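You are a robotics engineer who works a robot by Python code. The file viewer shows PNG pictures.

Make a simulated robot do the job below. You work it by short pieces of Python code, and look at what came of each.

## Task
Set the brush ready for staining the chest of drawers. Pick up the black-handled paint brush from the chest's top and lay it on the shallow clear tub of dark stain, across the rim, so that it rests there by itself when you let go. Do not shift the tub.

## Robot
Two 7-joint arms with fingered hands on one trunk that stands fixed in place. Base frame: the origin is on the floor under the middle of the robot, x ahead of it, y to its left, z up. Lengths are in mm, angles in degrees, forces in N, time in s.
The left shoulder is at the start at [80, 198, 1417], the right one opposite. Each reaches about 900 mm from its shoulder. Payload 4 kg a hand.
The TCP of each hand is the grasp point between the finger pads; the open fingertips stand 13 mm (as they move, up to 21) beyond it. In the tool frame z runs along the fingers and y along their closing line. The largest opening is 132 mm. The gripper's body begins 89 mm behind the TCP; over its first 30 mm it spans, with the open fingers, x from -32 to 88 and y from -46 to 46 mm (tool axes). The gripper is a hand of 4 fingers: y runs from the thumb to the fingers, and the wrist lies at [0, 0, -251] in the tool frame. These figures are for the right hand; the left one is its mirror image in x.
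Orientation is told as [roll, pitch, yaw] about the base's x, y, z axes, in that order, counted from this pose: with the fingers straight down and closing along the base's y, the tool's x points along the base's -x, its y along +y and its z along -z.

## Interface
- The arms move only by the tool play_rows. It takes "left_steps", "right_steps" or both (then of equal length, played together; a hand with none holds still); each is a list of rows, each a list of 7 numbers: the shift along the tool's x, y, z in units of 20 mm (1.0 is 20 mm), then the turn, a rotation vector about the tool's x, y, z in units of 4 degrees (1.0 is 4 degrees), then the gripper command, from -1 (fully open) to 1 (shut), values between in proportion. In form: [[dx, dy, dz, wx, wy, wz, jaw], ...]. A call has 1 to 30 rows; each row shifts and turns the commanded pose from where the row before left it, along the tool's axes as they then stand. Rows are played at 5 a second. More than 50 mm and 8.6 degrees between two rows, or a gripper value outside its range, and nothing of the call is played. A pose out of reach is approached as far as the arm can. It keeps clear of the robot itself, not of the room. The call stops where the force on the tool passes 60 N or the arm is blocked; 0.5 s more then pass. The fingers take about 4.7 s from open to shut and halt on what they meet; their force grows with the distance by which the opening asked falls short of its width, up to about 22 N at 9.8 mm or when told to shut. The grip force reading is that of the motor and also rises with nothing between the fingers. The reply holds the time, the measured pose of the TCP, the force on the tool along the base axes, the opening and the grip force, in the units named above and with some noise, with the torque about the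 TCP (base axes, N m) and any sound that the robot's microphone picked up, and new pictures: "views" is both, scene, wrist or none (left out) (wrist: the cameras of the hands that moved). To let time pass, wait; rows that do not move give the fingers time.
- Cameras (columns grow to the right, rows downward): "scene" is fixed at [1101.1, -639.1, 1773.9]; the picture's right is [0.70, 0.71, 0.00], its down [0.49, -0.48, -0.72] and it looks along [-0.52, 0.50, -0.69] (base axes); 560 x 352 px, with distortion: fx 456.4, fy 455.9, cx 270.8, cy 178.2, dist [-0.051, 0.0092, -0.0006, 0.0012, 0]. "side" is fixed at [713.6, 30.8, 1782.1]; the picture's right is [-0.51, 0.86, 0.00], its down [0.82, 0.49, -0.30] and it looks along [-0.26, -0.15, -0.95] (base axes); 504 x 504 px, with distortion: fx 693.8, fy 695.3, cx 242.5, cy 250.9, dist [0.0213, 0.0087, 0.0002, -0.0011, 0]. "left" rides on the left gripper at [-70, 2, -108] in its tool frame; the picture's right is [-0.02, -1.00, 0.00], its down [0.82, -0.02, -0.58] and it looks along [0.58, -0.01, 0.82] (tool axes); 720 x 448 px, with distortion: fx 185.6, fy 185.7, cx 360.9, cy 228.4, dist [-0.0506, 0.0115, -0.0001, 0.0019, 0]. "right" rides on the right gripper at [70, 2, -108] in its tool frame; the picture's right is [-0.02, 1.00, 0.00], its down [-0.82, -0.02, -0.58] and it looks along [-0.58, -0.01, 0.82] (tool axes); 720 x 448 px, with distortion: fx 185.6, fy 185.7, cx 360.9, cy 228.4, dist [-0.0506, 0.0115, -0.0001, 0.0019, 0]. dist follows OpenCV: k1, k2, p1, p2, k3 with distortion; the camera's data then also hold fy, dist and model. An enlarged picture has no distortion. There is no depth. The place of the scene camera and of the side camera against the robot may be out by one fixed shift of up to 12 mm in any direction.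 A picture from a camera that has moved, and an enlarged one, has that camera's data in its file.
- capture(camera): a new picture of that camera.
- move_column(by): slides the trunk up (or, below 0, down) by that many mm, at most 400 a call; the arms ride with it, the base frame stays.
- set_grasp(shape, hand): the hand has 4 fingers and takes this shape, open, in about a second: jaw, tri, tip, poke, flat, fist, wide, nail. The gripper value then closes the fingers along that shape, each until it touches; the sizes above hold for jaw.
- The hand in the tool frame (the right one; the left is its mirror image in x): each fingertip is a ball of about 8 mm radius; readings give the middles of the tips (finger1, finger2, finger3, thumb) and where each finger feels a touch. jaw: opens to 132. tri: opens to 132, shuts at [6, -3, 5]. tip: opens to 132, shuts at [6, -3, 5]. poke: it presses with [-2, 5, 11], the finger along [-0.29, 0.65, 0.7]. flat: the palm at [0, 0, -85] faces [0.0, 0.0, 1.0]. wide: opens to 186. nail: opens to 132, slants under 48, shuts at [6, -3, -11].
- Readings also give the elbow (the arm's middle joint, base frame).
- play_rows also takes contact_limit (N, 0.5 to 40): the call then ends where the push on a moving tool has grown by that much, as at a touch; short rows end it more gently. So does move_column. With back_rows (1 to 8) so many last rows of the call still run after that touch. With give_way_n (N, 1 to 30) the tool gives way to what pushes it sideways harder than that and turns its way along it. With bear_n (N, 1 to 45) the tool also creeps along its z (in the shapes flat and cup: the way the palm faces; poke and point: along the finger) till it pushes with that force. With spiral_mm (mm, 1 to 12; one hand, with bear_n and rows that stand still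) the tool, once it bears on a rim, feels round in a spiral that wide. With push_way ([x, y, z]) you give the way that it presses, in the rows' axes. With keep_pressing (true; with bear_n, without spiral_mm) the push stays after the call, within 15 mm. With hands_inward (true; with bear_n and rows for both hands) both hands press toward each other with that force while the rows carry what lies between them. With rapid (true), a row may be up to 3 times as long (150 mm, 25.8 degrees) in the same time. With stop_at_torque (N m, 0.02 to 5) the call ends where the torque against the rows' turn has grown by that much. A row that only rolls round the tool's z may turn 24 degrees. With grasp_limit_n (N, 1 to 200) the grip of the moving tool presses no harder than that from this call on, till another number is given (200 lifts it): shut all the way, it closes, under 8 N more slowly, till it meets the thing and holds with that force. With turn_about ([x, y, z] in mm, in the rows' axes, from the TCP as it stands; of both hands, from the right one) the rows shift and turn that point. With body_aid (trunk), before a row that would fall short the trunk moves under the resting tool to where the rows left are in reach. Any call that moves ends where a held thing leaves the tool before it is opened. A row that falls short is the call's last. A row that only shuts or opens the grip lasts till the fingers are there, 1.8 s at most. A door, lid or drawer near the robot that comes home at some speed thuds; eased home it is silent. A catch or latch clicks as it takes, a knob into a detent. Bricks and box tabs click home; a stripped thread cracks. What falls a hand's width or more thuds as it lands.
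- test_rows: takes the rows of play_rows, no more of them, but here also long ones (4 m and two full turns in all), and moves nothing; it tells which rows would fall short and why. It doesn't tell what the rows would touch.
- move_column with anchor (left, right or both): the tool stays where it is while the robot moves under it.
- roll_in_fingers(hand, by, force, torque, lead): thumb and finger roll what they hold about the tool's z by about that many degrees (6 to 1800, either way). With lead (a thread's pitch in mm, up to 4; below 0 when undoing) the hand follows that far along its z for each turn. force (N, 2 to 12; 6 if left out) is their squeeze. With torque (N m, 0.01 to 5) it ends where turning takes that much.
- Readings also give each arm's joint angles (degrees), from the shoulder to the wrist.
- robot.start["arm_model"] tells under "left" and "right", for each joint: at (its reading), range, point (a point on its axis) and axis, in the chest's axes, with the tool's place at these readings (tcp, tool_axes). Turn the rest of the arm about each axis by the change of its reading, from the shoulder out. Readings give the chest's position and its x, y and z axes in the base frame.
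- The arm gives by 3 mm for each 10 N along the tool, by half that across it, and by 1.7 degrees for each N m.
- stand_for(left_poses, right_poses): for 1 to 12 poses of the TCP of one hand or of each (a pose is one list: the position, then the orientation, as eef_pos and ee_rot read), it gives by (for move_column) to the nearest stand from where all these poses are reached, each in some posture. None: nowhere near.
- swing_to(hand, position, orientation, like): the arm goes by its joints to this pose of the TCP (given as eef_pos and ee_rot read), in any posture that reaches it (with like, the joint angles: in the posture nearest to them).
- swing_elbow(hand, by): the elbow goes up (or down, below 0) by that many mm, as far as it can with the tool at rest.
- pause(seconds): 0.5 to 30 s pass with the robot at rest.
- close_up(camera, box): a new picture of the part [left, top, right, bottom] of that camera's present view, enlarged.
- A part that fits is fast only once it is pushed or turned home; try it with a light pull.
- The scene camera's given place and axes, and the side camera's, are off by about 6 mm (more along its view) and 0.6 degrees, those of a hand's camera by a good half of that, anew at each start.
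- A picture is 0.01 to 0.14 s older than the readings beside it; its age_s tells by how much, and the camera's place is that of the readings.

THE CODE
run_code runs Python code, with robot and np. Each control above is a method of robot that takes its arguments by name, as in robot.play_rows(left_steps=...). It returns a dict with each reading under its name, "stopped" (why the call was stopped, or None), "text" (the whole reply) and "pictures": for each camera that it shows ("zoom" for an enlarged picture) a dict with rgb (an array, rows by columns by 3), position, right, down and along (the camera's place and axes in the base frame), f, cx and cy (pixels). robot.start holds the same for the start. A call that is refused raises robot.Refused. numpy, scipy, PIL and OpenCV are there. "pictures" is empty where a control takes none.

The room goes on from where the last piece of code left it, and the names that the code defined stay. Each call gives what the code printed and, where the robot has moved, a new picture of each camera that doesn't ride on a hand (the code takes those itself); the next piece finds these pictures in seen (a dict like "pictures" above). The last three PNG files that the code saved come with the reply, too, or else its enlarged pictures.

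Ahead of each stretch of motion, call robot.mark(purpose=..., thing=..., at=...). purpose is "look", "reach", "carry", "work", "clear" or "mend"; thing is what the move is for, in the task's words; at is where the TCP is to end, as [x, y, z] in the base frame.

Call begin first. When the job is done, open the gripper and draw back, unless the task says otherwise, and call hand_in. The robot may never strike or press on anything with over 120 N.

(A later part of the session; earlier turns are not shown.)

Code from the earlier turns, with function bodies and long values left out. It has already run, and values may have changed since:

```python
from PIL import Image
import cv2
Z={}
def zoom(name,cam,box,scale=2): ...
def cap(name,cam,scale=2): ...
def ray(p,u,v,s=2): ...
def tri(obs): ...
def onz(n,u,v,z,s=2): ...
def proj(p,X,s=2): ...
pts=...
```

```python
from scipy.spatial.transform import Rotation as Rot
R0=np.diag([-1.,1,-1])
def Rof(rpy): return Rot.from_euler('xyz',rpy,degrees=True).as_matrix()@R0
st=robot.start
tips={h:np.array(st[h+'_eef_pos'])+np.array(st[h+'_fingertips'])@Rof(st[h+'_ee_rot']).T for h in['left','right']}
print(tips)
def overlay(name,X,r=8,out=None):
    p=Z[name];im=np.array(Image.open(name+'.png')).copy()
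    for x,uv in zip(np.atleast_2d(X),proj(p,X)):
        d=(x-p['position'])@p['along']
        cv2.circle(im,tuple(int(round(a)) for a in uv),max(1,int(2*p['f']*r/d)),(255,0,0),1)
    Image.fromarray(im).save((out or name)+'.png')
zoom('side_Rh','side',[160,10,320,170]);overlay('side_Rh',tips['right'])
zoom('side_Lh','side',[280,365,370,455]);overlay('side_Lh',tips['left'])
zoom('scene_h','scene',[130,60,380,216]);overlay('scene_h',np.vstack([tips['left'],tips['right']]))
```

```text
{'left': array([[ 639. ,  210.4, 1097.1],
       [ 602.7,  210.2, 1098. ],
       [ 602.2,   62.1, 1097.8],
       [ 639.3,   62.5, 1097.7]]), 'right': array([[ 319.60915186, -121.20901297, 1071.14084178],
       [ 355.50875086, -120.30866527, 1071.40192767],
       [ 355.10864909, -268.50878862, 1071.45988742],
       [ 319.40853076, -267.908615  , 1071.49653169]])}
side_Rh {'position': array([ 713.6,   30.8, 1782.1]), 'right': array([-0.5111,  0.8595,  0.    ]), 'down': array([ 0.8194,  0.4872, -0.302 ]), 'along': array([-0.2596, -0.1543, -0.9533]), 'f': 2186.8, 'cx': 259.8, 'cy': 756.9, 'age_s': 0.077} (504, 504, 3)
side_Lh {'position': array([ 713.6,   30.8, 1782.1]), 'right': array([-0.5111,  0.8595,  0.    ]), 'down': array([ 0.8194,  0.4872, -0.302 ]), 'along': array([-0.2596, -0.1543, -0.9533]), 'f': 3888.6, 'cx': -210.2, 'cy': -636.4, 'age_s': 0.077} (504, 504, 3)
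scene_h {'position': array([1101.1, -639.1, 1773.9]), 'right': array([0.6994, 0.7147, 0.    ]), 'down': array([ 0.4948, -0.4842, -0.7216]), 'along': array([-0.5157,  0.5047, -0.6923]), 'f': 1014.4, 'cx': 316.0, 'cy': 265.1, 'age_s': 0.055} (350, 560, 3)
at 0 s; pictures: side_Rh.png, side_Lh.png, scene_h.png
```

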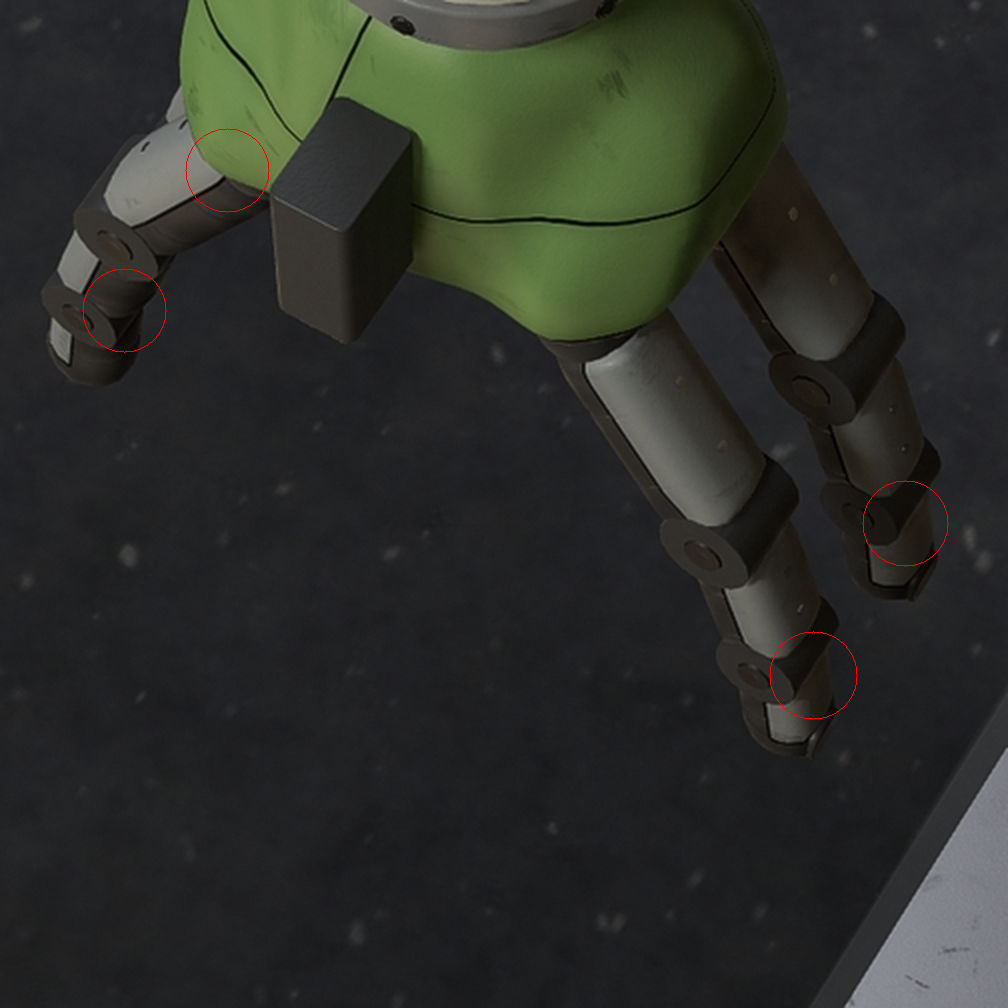

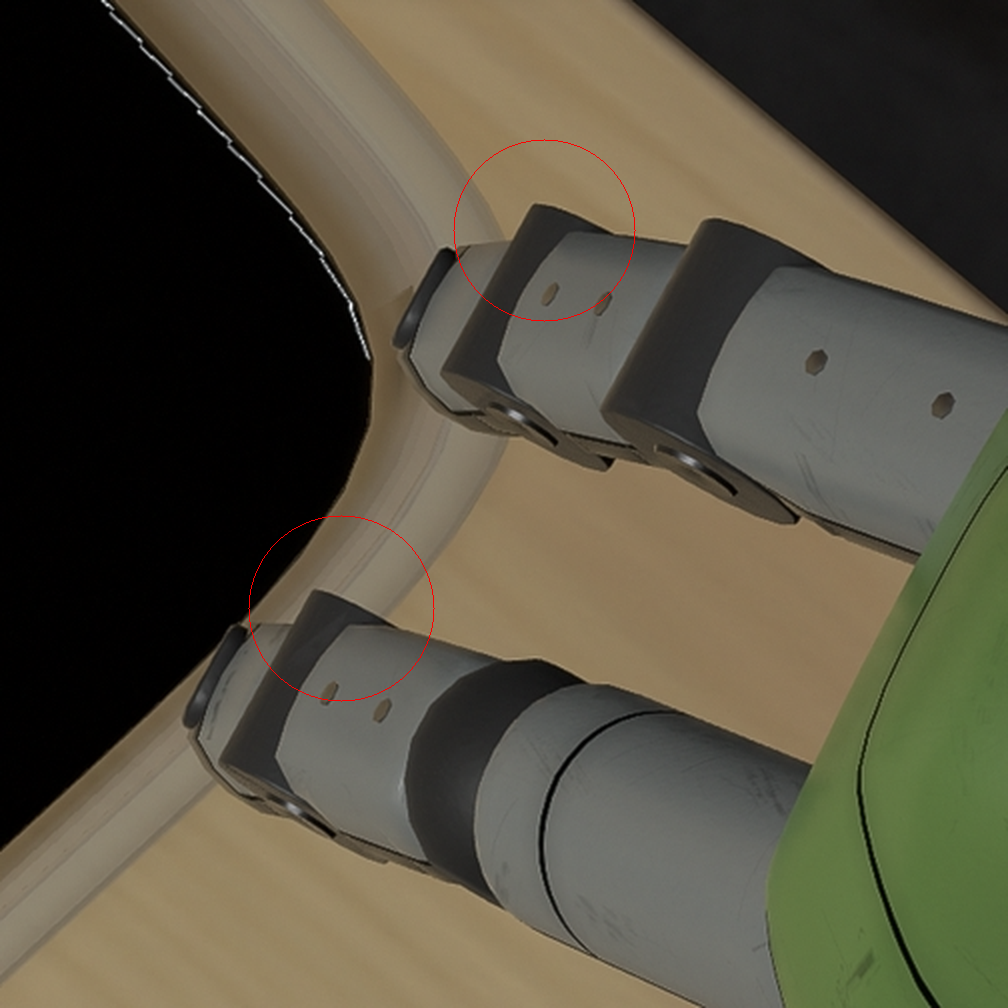

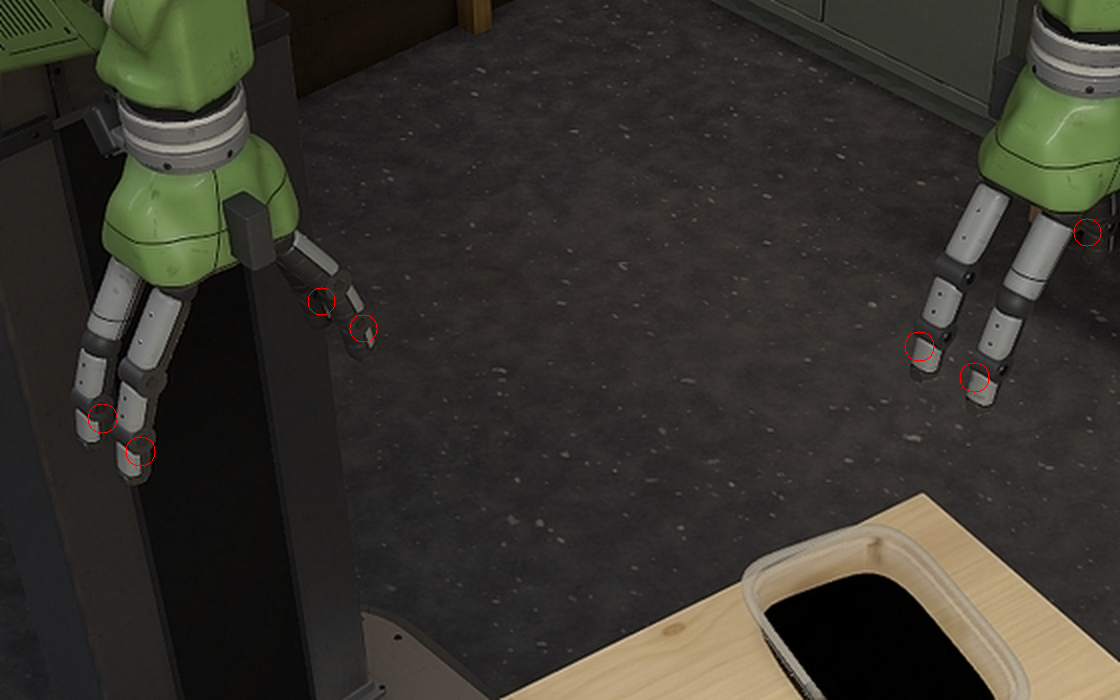

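```python
from scipy.optimize import least_squares
Z['side0']=robot.start['pictures']['side'];Z['scene0']=robot.start['pictures']['scene']
RAW={k:dict(v) for k,v in Z.items()}
def camof(n): return 'side' if n.startswith('side') else 'scene' if n.startswith('scene') else 'L' if n[0]=='L' else 'R'
cams=['scene','side','L','R']
def corr(p,c):
    q=dict(p);M=np.stack([p['right'],p['down'],p['along']],1)
    q['position']=p['position']+M@c[:3];M2=M@Rot.from_rotvec(np.radians(c[3:6])).as_matrix()
    q['right'],q['down'],q['along']=M2.T
    return q
pts={
'hole':[('scene_brush',340,93,2),('side_brush',839,156,2),('R_brush',661,217,2),('L_brush',402,809,2)],
'rivet':[('scene_brush',578,426,1.5),('side_brush',362,604,1.5),('R_brush',513.5,584,1.5),('L_brush',785,400,1.5)],
'rivet2':[('scene_brush',636,395,2),('side_brush',429,665,1.5),('R_brush',585,591,1.5),('L_brush',726,386,2)],
'knot1':[('scene_brush',473,547,4),('side_brush',210,526,4),('L_brush',881,387,4),('R_brush',362,547,4)],
'knot2':[('scene_brush',160,208,4),('side0',153*2+.5,235*2+.5,2),('L_brush',521,816,4),('R_brush',386,141,4)],
'knot3':[('scene_h',674,629,2),('side0',262*2+.5,314*2+.5,2),('R_brush',1171,186,3)],
'corner':[('scene_h',923,493,1.5),('L_tub',45,772,3)],
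'brtip':[('scene_brush',702,635,4),('side_brush',111,835,4),('L_brush',1057,95,3),('R_brush',450,706,3)],
'led':[('side0',306*2+.5,220*2+.5,1.5),('L_tub',309,845,1.5),('R0',757,124,1.5)],
'estop':[('side0',404*2+.5,273*2+.5,2),('L_tub',85,842,2),('R0',890,119,2)],
}
known=[('side_Rh',890,558,6,tips['right'][0]),('side_Rh',790,714,6,tips['right'][1]),('side_Rh',92,345,6,tips['right'][2]),
('side_Lh',492,340,10,tips['left'][2]),('side_Lh',280,720,10,tips['left'][3]),
('scene_h',360,346,3,tips['right'][1]),('scene_h',133,471,3,tips['right'][2]),('scene_h',91,436,3,tips['right'][3]),
('scene_h',925,367,3,tips['left'][2]),('scene_h',981,398,3,tips['left'][3])]
def bundle():
    global C,P
    names=list(pts)
    x0=np.concatenate([np.zeros(24)]+[tri([o[:3] for o in pts[k]])[0] for k in names])
    def res(x):
        C={c:x[6*i:6*i+6] for i,c in enumerate(cams)};P={k:x[24+3*i:27+3*i] for i,k in enumerate(names)}
        r=[]
        for k in names:
            for n,u,v,s in pts[k]: r+=list((proj(corr(RAW[n],C[camof(n)]),P[k])[0]-[u,v])/s)
        for n,u,v,s,X in known: r+=list((proj(corr(RAW[n],C[camof(n)]),X)[0]-[u,v])/s)
        for c in cams:
            r+=list(C[c]/([8,8,10,.5,.5,.5] if c[0]=='s' else [2.5,2.5,3,.3,.3,.3]))
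        zz=[P[k][2] for k in ['knot1','knot2','knot3','corner']]
        r+=list((np.array(zz)-np.mean(zz))/0.5)
        return np.array(r)
    s=least_squares(res,x0,loss='soft_l1');x=s.x
    C={c:x[6*i:6*i+6] for i,c in enumerate(cams)};P={k:x[24+3*i:27+3*i] for i,k in enumerate(names)}
    for c in C: print(c,C[c].round(2))
    for k in P: print(k,P[k].round(1))
    print(np.round(s.fun,1))
    for n in RAW: Z[n]=corr(RAW[n],C[camof(n)])
np.set_printoptions(suppress=True,linewidth=160)
bundle()
```

```text
scene [ 1.04 -7.06 18.07  0.26 -0.08 -0.26]
side [ 2.84 -5.89  7.02  0.15  0.19 -0.19]
L [-0.46 -0.46 -2.37  0.14  0.06  0.06]
R [-1.59  2.47  1.91  0.22 -0.08  0.23]
hole [ 520.3 -159.9  932.9]
rivet [ 652.7 -192.8  933.1]
rivet2 [ 656.1 -174.   933.1]
knot1 [ 654.6 -233.2  919.8]
knot2 [ 509.3 -219.3  919.8]
knot3 [526.9 -44.4 919.7]
corner [551.5 148.7 919.7]
brtip [ 718.2 -211.7  928.2]
led [ 141.2 -126.7  250.2]
estop [139.1 127.9 250.9]
[-0.4  0.2  0.3  0.3 -0.1  0.2  0.   0.3 -0.2  0.3  0.2  0.2  0.   0.1  0.1  0.2  0.2 -0.5 -0.1 -0.2 -0.  -0.3  0.  -0.5 -0.1  0.3 -0.   0.1  0.   0.2  0.2
 -0.1 -0.1  1.   0.4 -0.1 -0.6  0.6 -0.1  0.6 -0.   0.1  0.2 -0.2  0.   0.2 -0.  -0.2  0.1 -0.1  0.3 -1.3 -0.6 -0.2 -0.1 -0.3 -0.2 -0.5  0.2 -0.   0.3 -0.2
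  0.3 -0.2 -0.3 -0.  -0.3  0.1 -0.   0.  -1.4  0.3 -0.4 -0.2  0.4 -0.6 -0.2 -0.2  0.3  0.2  0.1 -0.2 -0.1 -0.3  1.3  0.2  0.1 -0.2  0.1  0.3  0.1 -0.9  1.8
  0.5 -0.2 -0.5  0.4 -0.7  0.7  0.3  0.4 -0.4 -0.2 -0.2 -0.8  0.5  0.2  0.2 -0.6  1.   0.6  0.7 -0.3  0.8  0.1  0.  -0.1 -0.1]
at 0 s; pictures: none, as the robot has not moved
```

```python
rim={'side_tub':[(630,69),(690,82),(740,126),(800,190),(870,268),(930,338),(940,495),(900,548),(760,685),(660,778),(560,864),(480,922),(400,949),(330,930),(260,864),(170,752),(100,660),(74,585),(90,515),(170,412),(280,315),(400,208),(500,128),(560,88)],
'scene_tub':[(500,51),(560,64),(620,105),(700,195),(780,290),(860,390),(893,455),(340,94),(250,125),(195,158),(176,200),(420,68)],
'L_tub':[(735,63),(800,82),(900,132),(990,185),(1034,255),(660,85),(600,138),(540,235),(470,370),(400,510),(340,630),(316,715)]}
# rounded, slightly bulged rectangle as a superellipse
def rimres(x):
    cx,cy,z,yaw,a,b,n=x;r=[]
    c,s=np.cos(np.radians(yaw)),np.sin(np.radians(yaw))
    for k,l in rim.items():
        for u,v in l:
            X=onz(k,u,v,z)[:2]-[cx,cy];p=abs(c*X[0]+s*X[1]);q=abs(-s*X[0]+c*X[1])
            f=((p/a)**n+(q/b)**n)**(1/n);r.append((1-1/f)*np.hypot(p,q))
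    return np.array(r)
s=least_squares(rimres,[590,10,965,-20,85,60,5]);TUB=s.x;print(TUB.round(1),s.fun.round(1))
def ortho(name,z,x0,x1,y0,y1,k=3):
    xs=np.arange(x0,x1,1/k);ys=np.arange(y1,y0,-1/k);X,Y=np.meshgrid(xs,ys)
    uv=proj(Z[name],np.stack([X.ravel(),Y.ravel(),np.full(X.size,z)],1),s=1).reshape(*X.shape,2).astype(np.float32)
    im=cv2.remap(Z[name]['rgb'],uv[...,0],uv[...,1],cv2.INTER_CUBIC)
    for x in range(int(np.ceil(x0/20)*20),int(x1),20):
        cv2.line(im,(int((x-x0)*k),0),(int((x-x0)*k),8),(255,0,0));cv2.putText(im,str(x),(int((x-x0)*k)-12,20),0,0.35,(255,0,0))
    for y in range(int(np.ceil(y0/20)*20),int(y1),20):
        cv2.line(im,(0,int((y1-y)*k)),(8,int((y1-y)*k)),(255,0,0));cv2.putText(im,str(y),(10,int((y1-y)*k)+4),0,0.35,(255,0,0))
    return im
Image.fromarray(np.hstack([ortho(n,TUB[2],510,730,-70,110,2.5) for n in rim])).save('o.png')
B={'end':(880,113),'wideL':(704,240),'wideR':(785,302),'neckL':(514,466),'neckR':(565,515),'midL':(575,397),'midR':(628,445),'shL':(416,502),'shR':(539,610),'fa':(382,533),'fb':(511,652),'fc':(270,648),'fd':(403,770),'tipL':(111,835),'tipR':(240,935)}
BP={k:onz('side_brush',*v,927) for k,v in B.items()}
e=BP['end'];fc=np.mean([BP[k] for k in['fa','fb','fc','fd']],0);ax=(fc-e)/np.linalg.norm(fc-e);ay=np.cross([0,0,1],ax)
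print(e,fc,np.degrees(np.arctan2(ax[1],ax[0])))
for k,v in BP.items(): print(k,v.round(1),round((v-e)@ax,1),round((v-e)@ay,1))
for k in['hole','rivet','rivet2']: print(k,round((P[k]-e)@ax,1),round((P[k]-e)@ay,1))
Image.fromarray(ortho('side_brush',927,490,740,-230,-130,5)).save('ob.png')
```

```text
[636.9   5.4 962.5 -18.1  81.6  56.8   4.7] [ 0.2  0.6 -0.3 -0.2 -0.2  0.3  0.6  0.3  0.3  0.4 -0.  -0.1 -0.1  0.1  0.1 -0.2 -0.2 -0.5 -0.6  0.1 -0.1  0.4  0.1  0.5  0.   0.1  0.4 -0.3 -0.4 -0.5  0.1
 -0.   0.3 -0.3 -0.4 -0.4  0.1  0.1  0.4  0.4 -0.3  0.   0.7 -0.2 -0.4 -0.5 -0.1 -0.4]
[ 506.20289439 -158.93593515  927.        ] [ 657.18703734 -183.72536449  927.        ] -9.323956850497174
end [ 506.2 -158.9  927. ] 0.0 0.0
wideL [ 549.7 -176.1  927. ] 45.7 -9.9
wideR [ 552.3 -153.9  927. ] 44.7 12.5
neckL [ 611.7 -183.6  927. ] 108.1 -7.2
neckR [ 614.9 -168.6  927. ] 108.8 8.1
midL [ 592.6 -180.8  927. ] 88.8 -7.5
midR [ 595.6 -165.5  927. ] 89.3 8.0
shL [ 628.6 -196.9  927. ] 127.0 -17.6
shR [ 634.5 -162.2  927. ] 127.1 17.6
fa [ 637.8 -199.3  927. ] 136.3 -18.5
fb [ 644.8 -162.3  927. ] 137.3 19.2
fc [ 669.7 -205.6  927. ] 168.9 -19.5
fd [ 676.5 -167.8  927. ] 169.5 18.9
tipL [ 718.1 -211.5  927. ] 217.6 -17.5
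tipR [ 721.2 -177.4  927. ] 215.1 16.6
hole 14.1 1.3
rivet 150.1 -9.7
rivet2 150.3 9.4
at 0 s; pictures: o.png, ob.png
```

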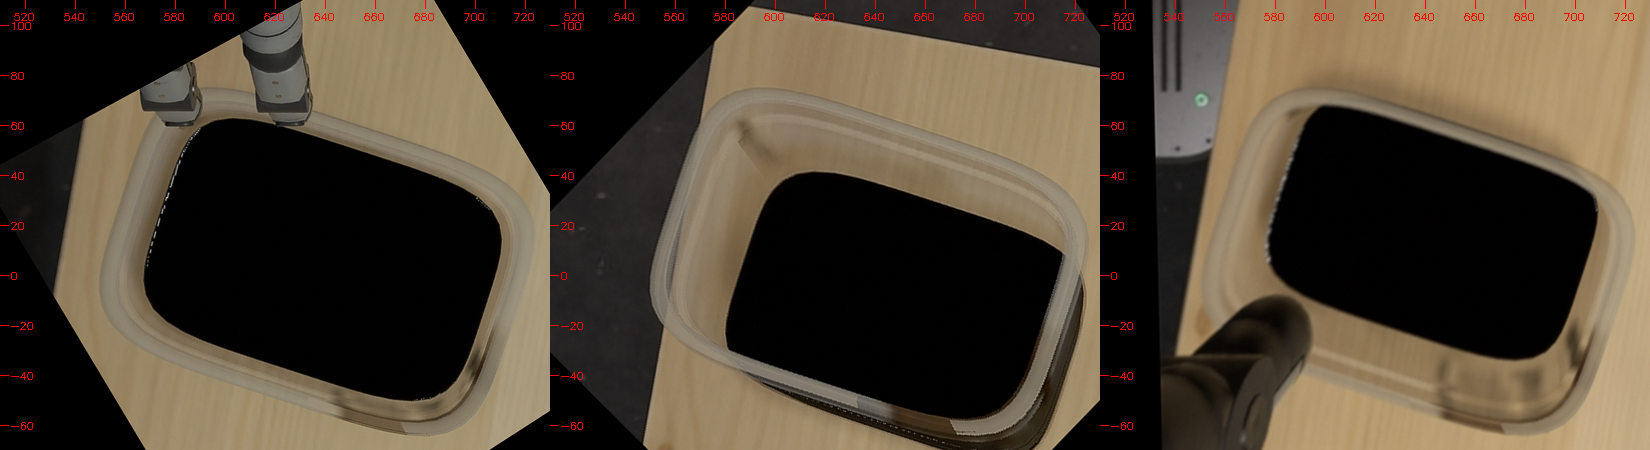

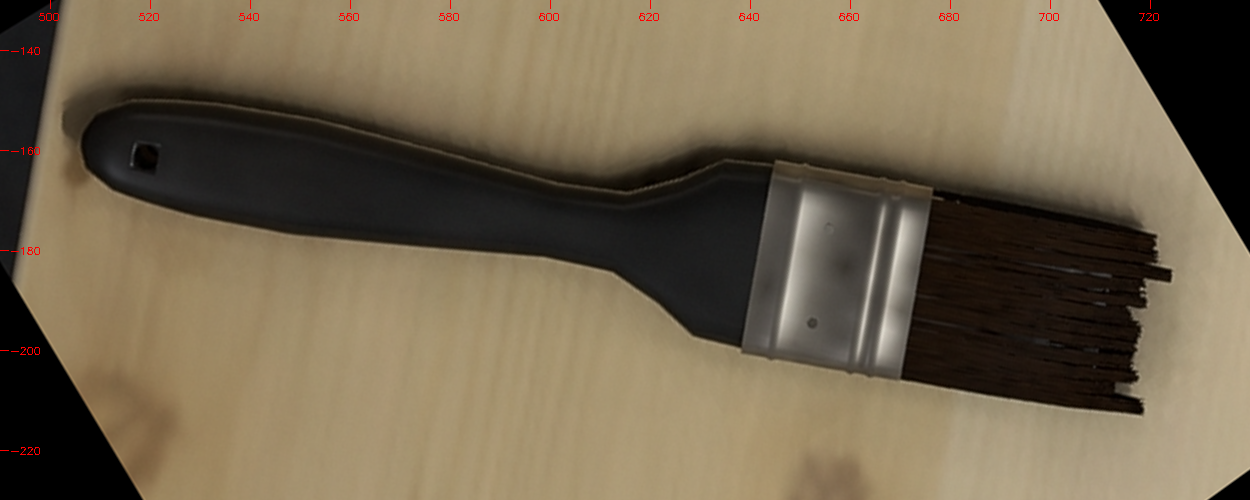

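```python
def gv(w): return float(np.clip(1-2*w/132,-1,1))
def rows_from(p0,Ra,poses,grips):
    rows=[];p=np.array(p0,float);R=Ra
    for (q,Rq),g in zip(poses,grips):
        d=R.T@(np.array(q)-p)/20;w=np.degrees(Rot.from_matrix(R.T@Rq).as_rotvec())/4
        rows.append([*map(float,d),*map(float,w),float(g)]);p=np.array(q);R=Rq
    return rows
def ease(n): t=np.arange(1,n+1)/n; return t*t*(3-2*t)
def bez(ctrl,t):
    c=[np.array(a,float) for a in ctrl]
    while len(c)>1: c=[a*(1-t)+b*t for a,b in zip(c,c[1:])]
    return c[0]
def slerp(Ra,Rb,t): return Ra@Rot.from_rotvec(Rot.from_matrix(Ra.T@Rb).as_rotvec()*t).as_matrix()
def path(st,h,ctrl,rpy,n,g0,g1,rotf=lambda t:t):
    p0=np.array(st[h+'_eef_pos']);Ra=Rof(st[h+'_ee_rot']);Rb=Rof(rpy)
    ts=np.linspace(0,1,400);cur=np.array([bez([p0]+list(ctrl),t) for t in ts])
    L=np.r_[0,np.cumsum(np.linalg.norm(np.diff(cur,axis=0),axis=1))];L/=L[-1]
    poses=[(np.array([np.interp(s,L,cur[:,i]) for i in range(3)]),slerp(Ra,Rb,rotf(s))) for s in ease(n)]
    return rows_from(p0,Ra,poses,np.linspace(g0,g1,n+1)[1:])
G=e+86*ax+0.6*ay;print(G)
YB=-9.7
hov=np.array([G[0],G[1],975])
rr=path(st,'right',[[480,-185,1070],[G[0],G[1],1050],hov],[0,0,YB],17,-1,gv(42))
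ll=path(st,'left',[[611,265,1112]],[0,0,0],17,-1,-1)
print(robot.test_rows(right_steps=rr,left_steps=ll)['text'])
print(robot.stand_for(right_poses=[[G[0],G[1],933,0,0,YB],[631,-13,977,0,0,72],[631,-13,1080,0,0,72]]))
```

```text
[ 591.16387736 -172.27727589  927.        ]
every row is in reach
left fingertips at the last pose, as now bent (base frame): [[627.0, 339.0, 1108.0], [591.0, 339.0, 1108.0], [591.0, 191.0, 1108.0], [627.0, 191.0, 1108.0]]
right fingertips at the last pose, as now bent (base frame): [[584.0, -96.0, 970.0], [619.0, -102.0, 970.0], [594.0, -248.0, 970.0], [559.0, -242.0, 970.0]]
{'stopped': None, 'text': 'by: -100.0', 'by': -100.0, 'pictures': {}}
at 0 s; pictures: scene, side
```

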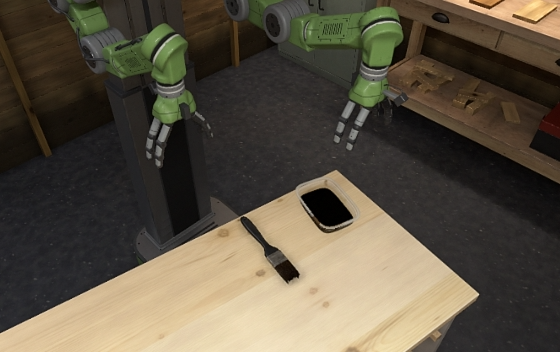

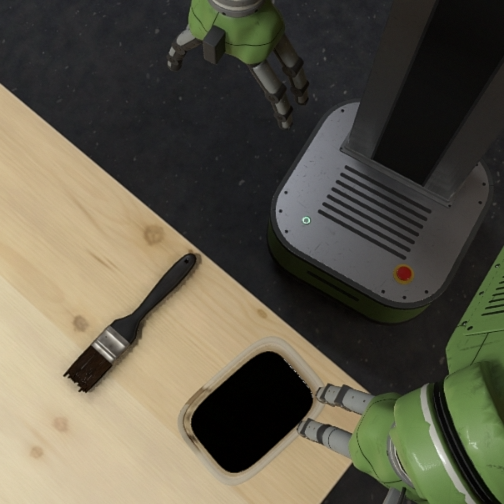

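```python
seq=[(hov,Rof([0,0,YB])),([G[0],G[1],933],Rof([0,0,YB])),([G[0],G[1],1010],Rof([0,0,YB])),([631,-13,1010],Rof([0,0,72])),([631,-13,974],Rof([0,0,72])),([631,-13,1060],Rof([0,0,72]))]
r_=rows_from(st['right_eef_pos'],Rof(st['right_ee_rot']),seq,[0.4]*6)
l_=rows_from(st['left_eef_pos'],Rof(st['left_ee_rot']),[([611,265,1112],Rof([0,0,0]))]*6,[-1]*6)
print(robot.test_rows(right_steps=r_,left_steps=l_)['text'])
for p in [[G[0],G[1],933,0,0,YB],[631,-13,977,0,0,72],[631,-13,1080,0,0,72]]: print(robot.stand_for(right_poses=[p])['by'])
```

```text
every row is in reach
left fingertips at the last pose, as now bent (base frame): [[627.0, 339.0, 1108.0], [591.0, 339.0, 1108.0], [591.0, 191.0, 1108.0], [627.0, 191.0, 1108.0]]
right fingertips at the last pose, as now bent (base frame): [[553.0, -7.0, 1055.0], [564.0, 27.0, 1055.0], [705.0, -19.0, 1055.0], [694.0, -53.0, 1055.0]]
-200.0
-200.0
-100.0
at 0 s; pictures: scene, side
```

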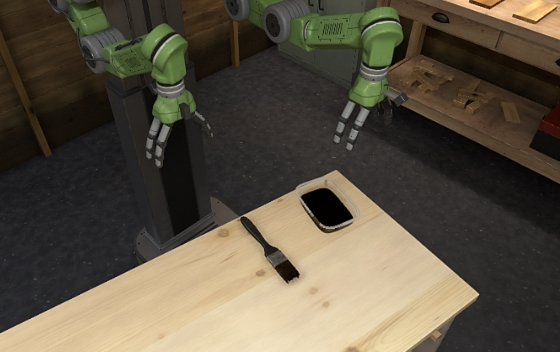

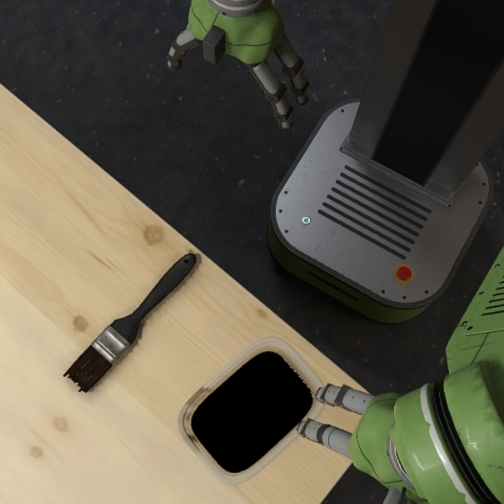

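```python
robot.mark(purpose='reach',thing='black-handled paint brush',at=[float(G[0]),float(G[1]),935.0])
st=robot.play_rows(right_steps=rr,left_steps=ll,views='none')
print(st['text'])
def grab(name,cam,box=None):
    p=zoom(name,cam,box) if box else cap(name,cam)
    RAW[name]=dict(p);Z[name]=corr(p,C[camof(name)])
def tipsof(st,h='right'): return np.array(st[h+'_eef_pos'])+np.array(st[h+'_fingertips'])@Rof(st[h+'_ee_rot']).T
grab('R1','right',[200,110,520,310]);overlay('R1',np.array(list(BP.values())+[P['hole'],P['rivet'],P['rivet2']]),r=0.7);overlay('R1',tipsof(st))
```

```text
t: 4.5
left_eef_pos: [608.8, 265.1, 1111.7]
left_ee_rot: [0.0, 0.0, 0.0]
left_ft_force: [0.4, 0.5, -0.2]
left_torque: [0.01, 0.04, 0.01]
left_grip_width: 132.0
left_finger_force: 0.1
left_shape: jaw
left_fingertips: [[-18.0, 73.7, 5.4], [18.3, 73.5, 4.5], [18.8, -74.6, 4.7], [-18.3, -74.2, 4.8]]
left_joint angles: [7.3, 21.9, 61.7, 29.0, 120.2, 147.6, -157.1]
left_elbow: [314.3, 227.5, 1279.7]
right_eef_pos: [589.9, -172.4, 974.8]
right_ee_rot: [-0.1, 0.2, -9.6]
right_ft_force: [0.4, 0.8, -0.4]
right_torque: [-0.02, -0.03, -0.01]
right_grip_width: 41.5
right_finger_force: 0.1
right_shape: jaw
right_fingertips: [[18.4, 29.1, 4.9], [-17.6, 28.4, 6.0], [-18.0, -29.2, 4.9], [17.9, -29.4, 5.1]]
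right_joint angles: [-2.8, 18.5, 30.8, 56.7, 129.8, 134.7, 52.4]
right_elbow: [284.8, -187.9, 1178.3]
left joints allow a turn about the tool's z of: [20.0, -340.0]
right joints allow a turn about the tool's z of: [120.0, -240.0]
trunk travel left (down, up): [-827.0, 13.0]
chest position: [4.2, 0.8, 1419.6]
chest axes: [[1.0, 0.0, -0.0032], [0.0, 1.0, -0.0003], [0.0032, 0.0003, 1.0]]
R1 {'position': array([ 521.7, -159.4, 1083.8]), 'right': array([ 0.1935,  0.9811, -0.0012]), 'down': array([ 0.8029, -0.1577,  0.5748]), 'along': array([ 0.5637, -0.1121, -0.8183]), 'f': 398.2, 'cx': 364.4, 'cy': 266.8, 'age_s': 0.044} (450, 720, 3)
at 5 s; pictures: scene, side, R1.png
```

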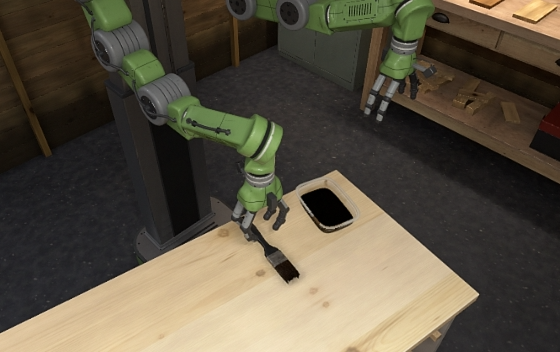

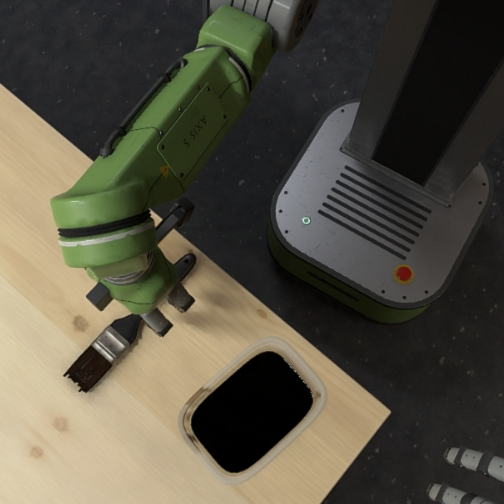

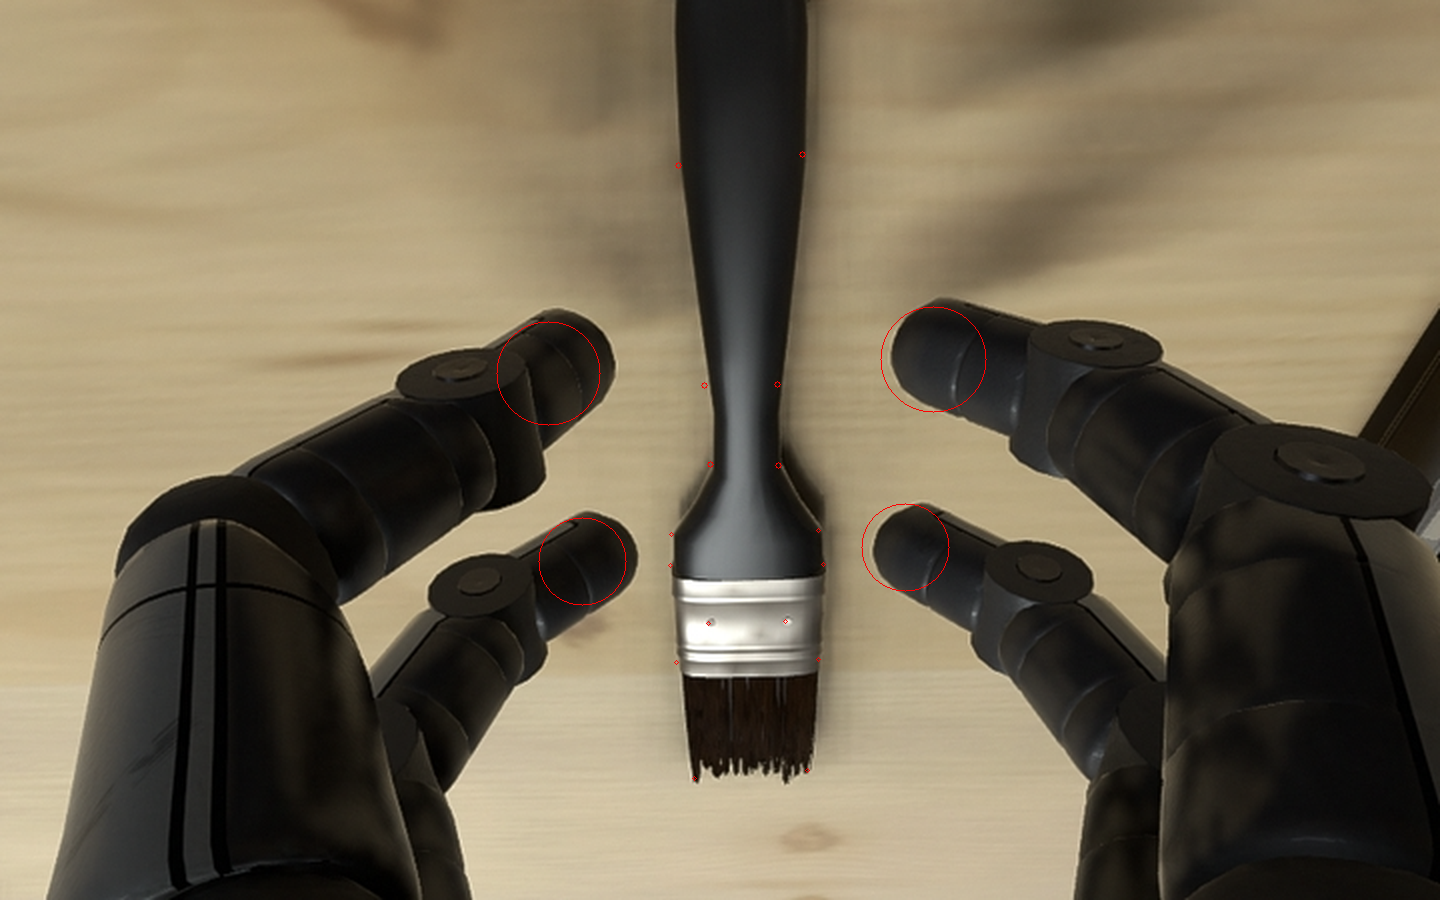

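```python
T1=tipsof(st)
pts['rivet'].append(('R1',712,622,1.5));pts['rivet2'].append(('R1',788,620,1.5));pts['brtip'].append(('R1',696,781,3))
pts['corner'].append(('side0',390.5*2+.5,411*2+.5,2))
known+= [('R1',943,352,3,T1[0]),('R1',916,547,3,T1[1]),('R1',594,554,3,T1[2]),('R1',563,361,3,T1[3])]
bundle()
BP={k:onz('side_brush',*v,P['knot1'][2]+7) for k,v in B.items()}
e=BP['end'];fc=np.mean([BP[k] for k in['fa','fb','fc','fd']],0)
zc=P['knot1'][2]+7
h1=(onz('R1',675,30,zc)+onz('R1',807,30,zc))/2;h2=(onz('R1',714,425,zc)+onz('R1',780,425,zc))/2;h3=(onz('R1',675,560,zc)+onz('R1',823,560,zc))/2
ax=(h3-h1)/np.linalg.norm(h3-h1);ay=np.cross([0,0,1],ax);e=h1+ax*((e-h1)@ax)
print(e,h1,h2,h3,np.degrees(np.arctan2(ax[1],ax[0])),(h2-e)@ay)
for v,a,b in[(30,675,807),(165,682,803),(280,697,792),(350,706,786),(410,714,780),(460,715,779),(535,675,822)]:
    A_,B_=onz('R1',a,v,zc),onz('R1',b,v,zc);print(round(((A_+B_)/2-e)@ax,1),round(np.linalg.norm(A_-B_),1))
G=e+86*ax;print(G)
s=least_squares(rimres,TUB);TUB=s.x;print(TUB.round(1),np.abs(s.fun).max())
```

```text
scene [ 1.79 -6.22 17.92  0.3  -0.14 -0.25]
side [ 4.24 -4.82  6.53  0.24  0.05 -0.14]
L [-0.09  0.05 -2.67  0.16  0.16  0.03]
R [-3.68  3.79  1.39  0.28  0.04  0.06]
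hole [ 520.7 -160.8  933.7]
rivet [ 653.  -193.5  934. ]
rivet2 [ 656.3 -174.7  933.9]
knot1 [ 655.  -234.   920.6]
knot2 [ 509.7 -220.3  920.5]
knot3 [527.1 -45.3 920.4]
corner [551.3 147.9 920.4]
brtip [ 718.5 -212.3  929.1]
led [ 140.5 -129.4  248.7]
estop [137.9 125.7 248.8]
[-0.6  0.3 -0.1  0.1  0.6  0.   0.1  0.2 -0.2  0.2  0.1  0.3 -0.   0.2  0.1  0.2  0.1 -0.2  0.2 -0.5 -0.1 -0.3 -0.2 -0.4 -0.  -0.5  0.3  0.2 -0.1  0.4 -0.
  0.2 -0.1  0.2  0.1 -0.2 -0.2  1.2  0.2 -0.1 -0.5  0.5  0.1  0.5 -0.1  0.2  0.1 -0.4  0.2  0.3 -0.1 -0.5  0.   0.  -0.3  0.3  0.4 -1.4 -0.5 -0.1 -0.1 -0.2
 -0.4 -0.4  0.  -0.1  0.3 -0.1  0.3 -0.3  0.1 -0.1  0.  -0.2 -0.3  0.1 -0.3  0.3 -1.2  0.5 -0.  -0.   0.8 -0.1  0.2 -0.4  0.7 -0.   0.3 -0.1  0.2 -0.3  1.6
  0.2  0.2 -0.3  0.3  0.2  0.7  0.1 -0.7 -1.9 -0.6  0.1 -0.5  1.4  0.2 -0.8  1.8  0.6 -0.3 -0.5  0.5 -0.6  0.7  0.5  0.1 -0.3 -0.   0.  -0.9  0.5  0.5  0.1
 -1.5  1.5  0.5  0.9  0.1  0.2  0.2  0.1 -0.2 -0.1]
[ 506.60502683 -158.84245283  927.59631764] [ 531.85127545 -163.14905316  927.59631764] [ 604.17512479 -175.47793753  927.59631764] [ 640.59048872 -181.6981984   927.59631764] -9.680550401150938 0.008271225466323834
25.6 22.0
46.4 22.0
67.2 18.7
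81.7 16.6
95.4 14.3
107.8 14.5
128.4 35.4
[ 591.38043909 -173.30376248  927.59631764]
[637.2   4.7 963.1 -18.1  81.6  56.7   4.7] 0.6905416292698386
at 5 s; pictures: none, as the robot has not moved
```

```python
p0=np.array(st['right_eef_pos']);Ra=Rof(st['right_ee_rot']);Rb=Rof([0,0,YB])
zs=[971,966,961,956,951,946,942,939,937,935.5,934.5,933.6,932.8]
poses=[]
for i,z in enumerate(zs):
    t=min(1,(i+1)/5);xy=p0[:2]*(1-t)+G[:2]*t;poses.append(([*xy,z],slerp(Ra,Rb,t)))
robot.mark(purpose='reach',thing='black-handled paint brush',at=[float(G[0]),float(G[1]),933.0])
st=robot.play_rows(right_steps=rows_from(p0,Ra,poses,[gv(38)]+[gv(34)]*12),contact_limit=3,views='none')
print(st['text'])
grab('R2','right',[200,110,520,310])
```

```text
t: 7.5
left_eef_pos: [608.6, 265.5, 1111.5]
left_ee_rot: [0.0, 0.0, 0.0]
left_ft_force: [0.2, 0.6, 0.5]
left_torque: [0.0, 0.02, -0.03]
left_grip_width: 132.0
left_finger_force: 0.0
left_shape: jaw
left_fingertips: [[-18.0, 73.7, 5.4], [18.3, 73.5, 4.5], [18.8, -74.6, 4.7], [-18.3, -74.2, 4.8]]
left_joint angles: [7.3, 22.0, 61.6, 28.9, 120.2, 147.5, -157.1]
left_elbow: [314.3, 227.5, 1279.7]
right_eef_pos: [590.8, -173.7, 933.8]
right_ee_rot: [0.0, -0.2, -9.7]
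right_ft_force: [-0.8, 0.3, 2.4]
right_torque: [0.03, 0.05, -0.03]
right_grip_width: 33.5
right_finger_force: 0.2
right_shape: jaw
right_fingertips: [[17.9, 25.4, 5.3], [-18.1, 24.6, 5.4], [-17.3, -24.9, 4.8], [17.5, -25.1, 4.7]]
right_touch: [[19.8, 25.3, 13.9], -, -, [20.8, -28.5, 14.2]]
right_joint angles: [-2.6, 20.1, 24.0, 56.4, 136.4, 124.7, 58.7]
right_elbow: [279.3, -188.1, 1168.8]
right joints allow a turn about the tool's z of: [110.0, -240.0]
trunk travel left (down, up): [-830.0, 10.0]
chest position: [3.9, 1.1, 1419.6]
chest axes: [[1.0, 0.0001, -0.0029], [-0.0001, 1.0, -0.0005], [0.0029, 0.0005, 1.0]]
R2 {'position': array([ 521. , -161.3, 1042.7]), 'right': array([0.1948, 0.9809, 0.003 ]), 'down': array([ 0.7983, -0.1603,  0.5805]), 'along': array([ 0.5699, -0.1106, -0.8143]), 'f': 398.2, 'cx': 364.4, 'cy': 266.8, 'age_s': 0.029} (450, 720, 3)
at 8 s; pictures: scene, side, R2.png
```

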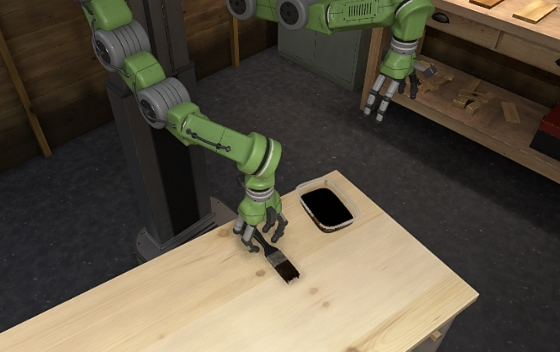

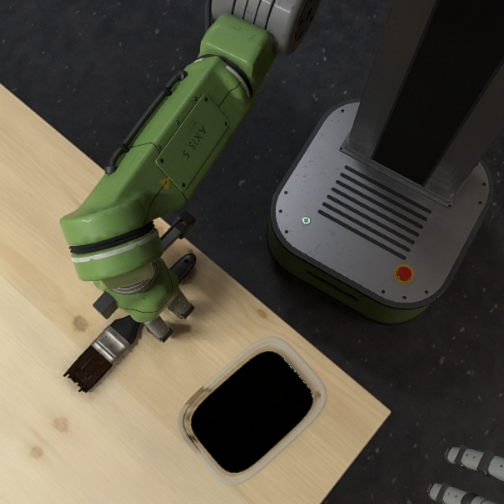

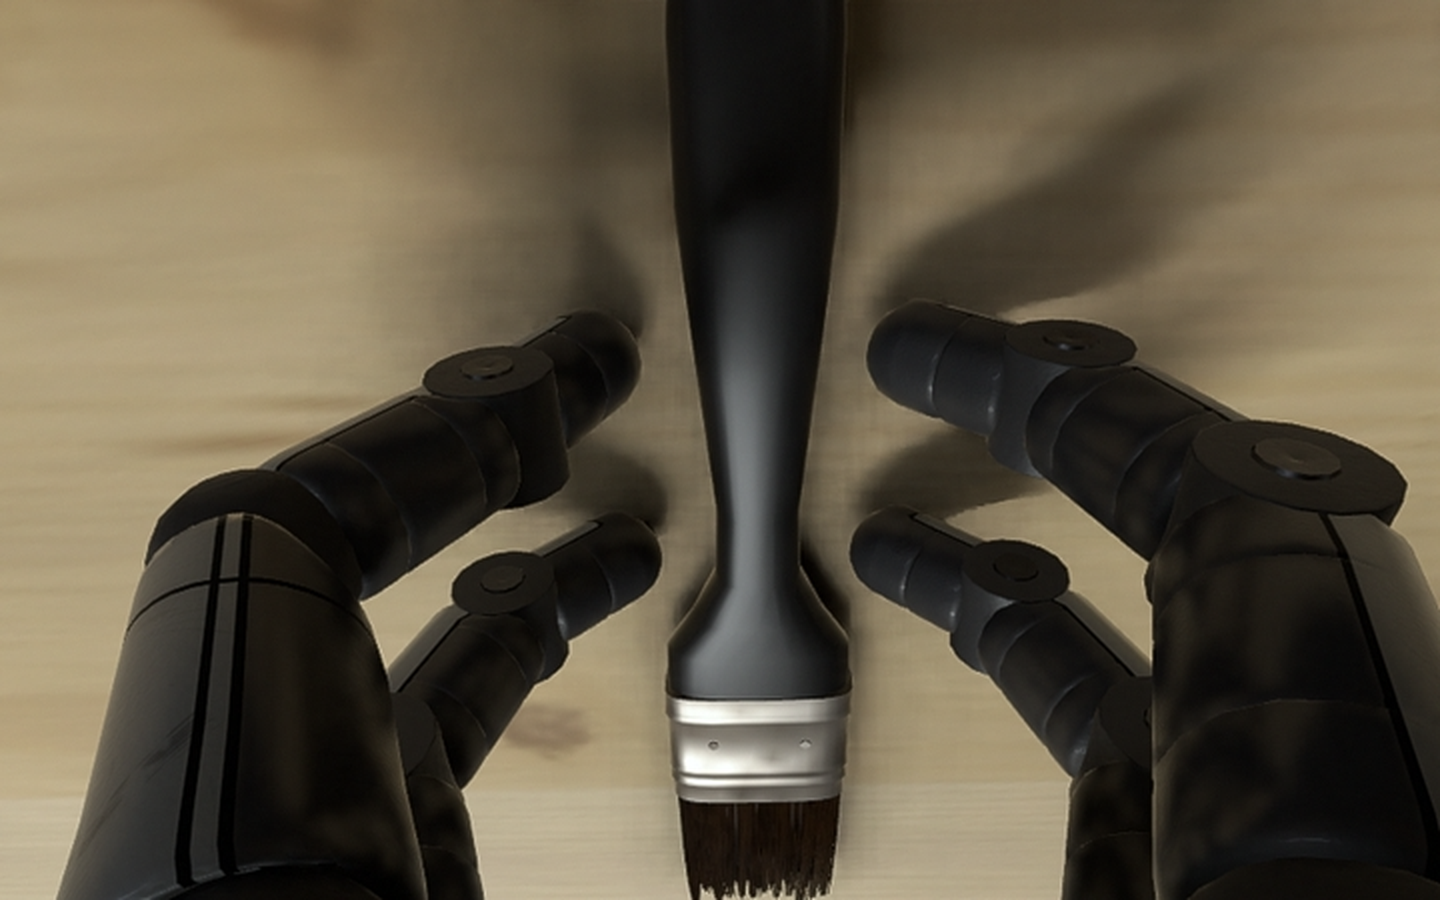

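```python
st=robot.play_rows(right_steps=[[0,0,0,0,0,0,1.0]]*3,grasp_limit_n=10,views='none')
def show(st): print(st['stopped']);print('\n'.join(l for l in st['text'].split('\n') if not l.startswith('left')))
show(st)
grab('R3','right',[200,110,520,310]);stG=st
```

```text
None
t: 9.4
right_eef_pos: [591.0, -173.8, 933.8]
right_ee_rot: [-0.1, -0.1, -9.7]
right_ft_force: [0.4, -0.2, 4.0]
right_mean force: [-0.17, -0.74, 4.28]
right_torque: [-0.01, 0.02, -0.04]
right_grip_width: 13.1
right_finger_force: 10.7
right_shape: jaw
right_fingertips: [[18.2, 16.6, 5.0], [-17.9, 13.1, 5.4], [-18.3, -13.1, 5.2], [18.7, -14.5, 5.0]]
right_touch: [[19.3, 11.8, 6.6], [-17.8, 8.3, 5.4], [-17.5, -7.9, 5.8], [19.1, -9.9, 7.8]]
right_joint angles: [-2.6, 20.2, 23.9, 56.3, 136.4, 124.6, 58.7]
right_elbow: [282.4, -188.4, 1166.7]
right joints allow a turn about the tool's z of: [110.0, -240.0]
trunk travel left (down, up): [-830.0, 10.0]
chest position: [3.7, 0.9, 1419.6]
chest axes: [[1.0, 0.0001, -0.0028], [-0.0001, 1.0, -0.0003], [0.0028, 0.0003, 1.0]]
R3 {'position': array([ 521.3, -161.3, 1042.8]), 'right': array([0.1946, 0.9809, 0.0021]), 'down': array([ 0.7987, -0.1597,  0.5802]), 'along': array([ 0.5694, -0.1112, -0.8145]), 'f': 398.2, 'cx': 364.4, 'cy': 266.8, 'age_s': 0.046} (450, 720, 3)
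at 9 s; pictures: scene, side, R3.png
```

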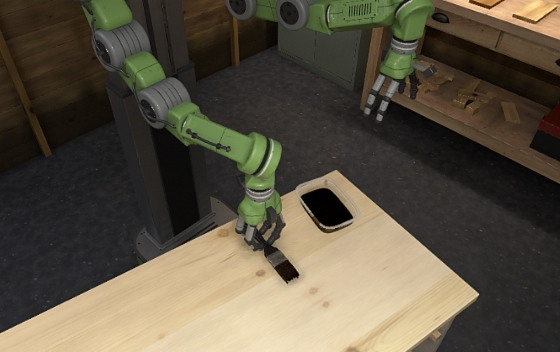

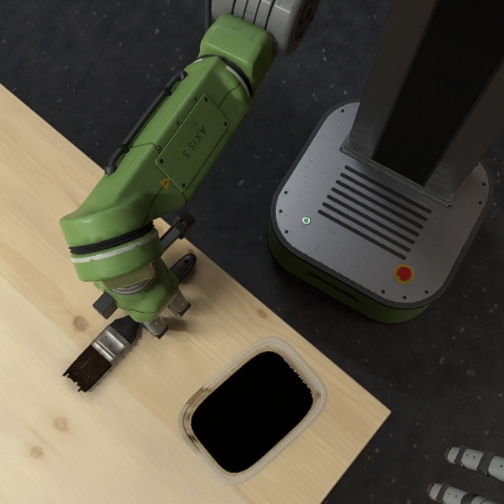

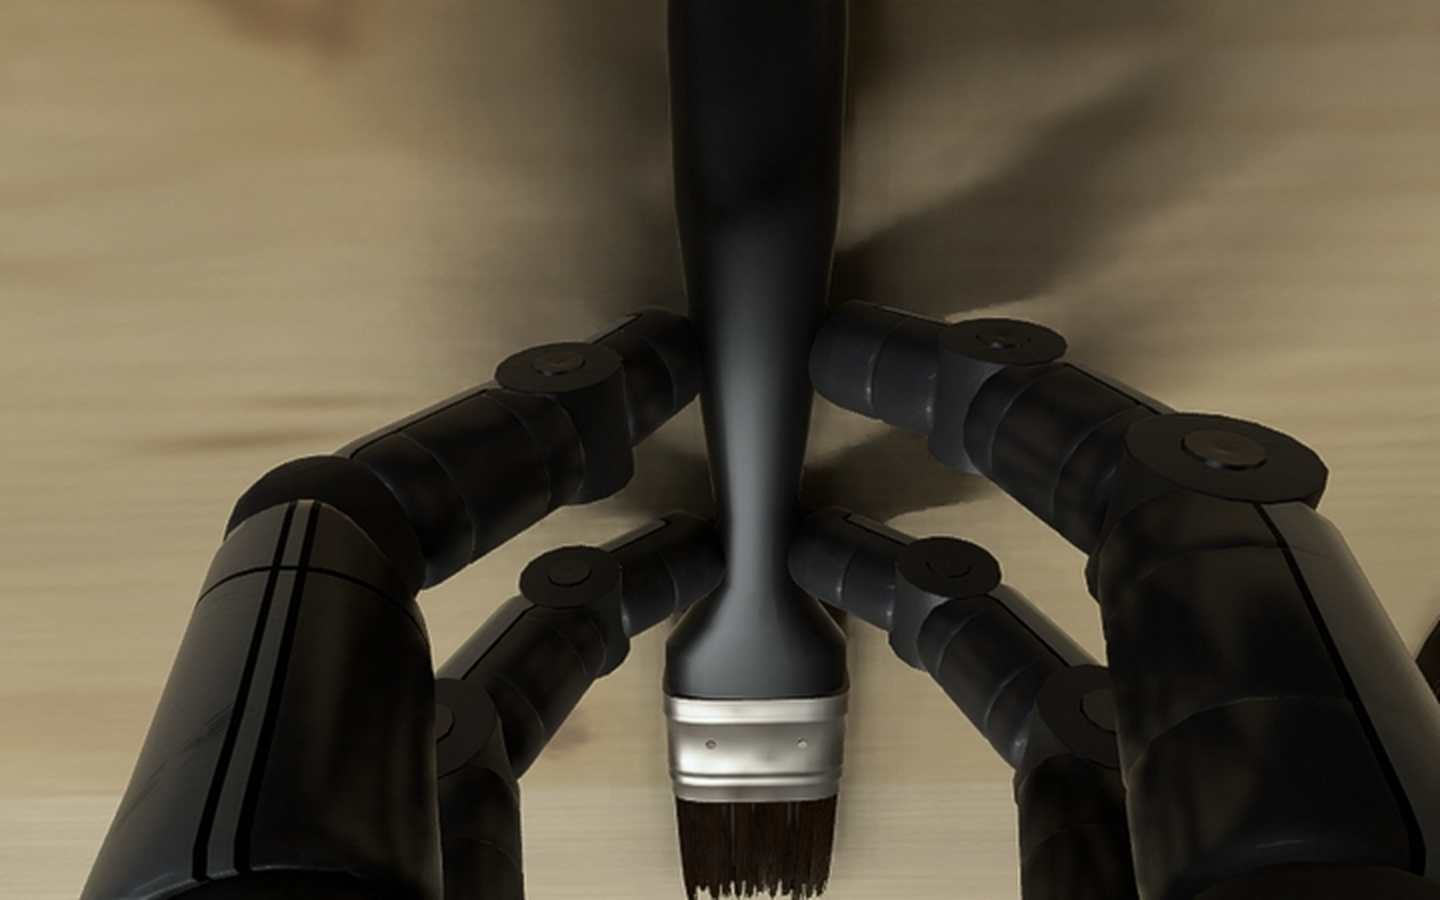

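```python
YT=TUB[3]+90;dT=np.array([np.cos(np.radians(YT)),np.sin(np.radians(YT))])
PL=TUB[:2]-dT*20;print(PL,YT)
robot.mark(purpose='carry',thing='black-handled paint brush',at=[float(PL[0]),float(PL[1]),978.0])
st=robot.play_rows(right_steps=[[0,0,-d/20,0,0,0,1.0] for d in [3,6,9,11,11]],views='none')
show(st)
grab('R4','right',[200,110,520,310])
```

```text
[630.93544229 -14.27791661] 71.89405278785645
None
t: 10.8
right_eef_pos: [590.1, -173.4, 972.9]
right_ee_rot: [0.2, -0.2, -9.8]
right_ft_force: [0.4, 0.8, -0.8]
right_torque: [0.01, 0.0, 0.0]
right_grip_width: 13.0
right_finger_force: 10.1
right_shape: jaw
right_fingertips: [[18.2, 16.6, 5.0], [-17.9, 13.1, 5.4], [-18.3, -13.1, 5.2], [18.7, -14.5, 5.0]]
right_touch: [[19.4, 10.0, 6.1], [-18.1, 7.9, 6.4], [-17.5, -7.8, 5.6], [18.7, -8.2, 6.9]]
right_joint angles: [-2.7, 18.4, 30.2, 57.5, 130.5, 133.9, 52.9]
right_elbow: [281.4, -188.1, 1175.7]
right joints allow a turn about the tool's z of: [120.0, -240.0]
trunk travel left (down, up): [-830.0, 10.0]
chest position: [4.2, 0.8, 1419.6]
chest axes: [[1.0, 0.0, -0.0032], [0.0, 1.0, -0.0003], [0.0032, 0.0003, 1.0]]
R4 {'position': array([ 521.1, -160.3, 1081.2]), 'right': array([0.1945, 0.9809, 0.0016]), 'down': array([ 0.7987, -0.1593,  0.5803]), 'along': array([ 0.5695, -0.1115, -0.8144]), 'f': 398.2, 'cx': 364.4, 'cy': 266.8, 'age_s': 0.04} (450, 720, 3)
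at 11 s; pictures: scene, side, R4.png
```

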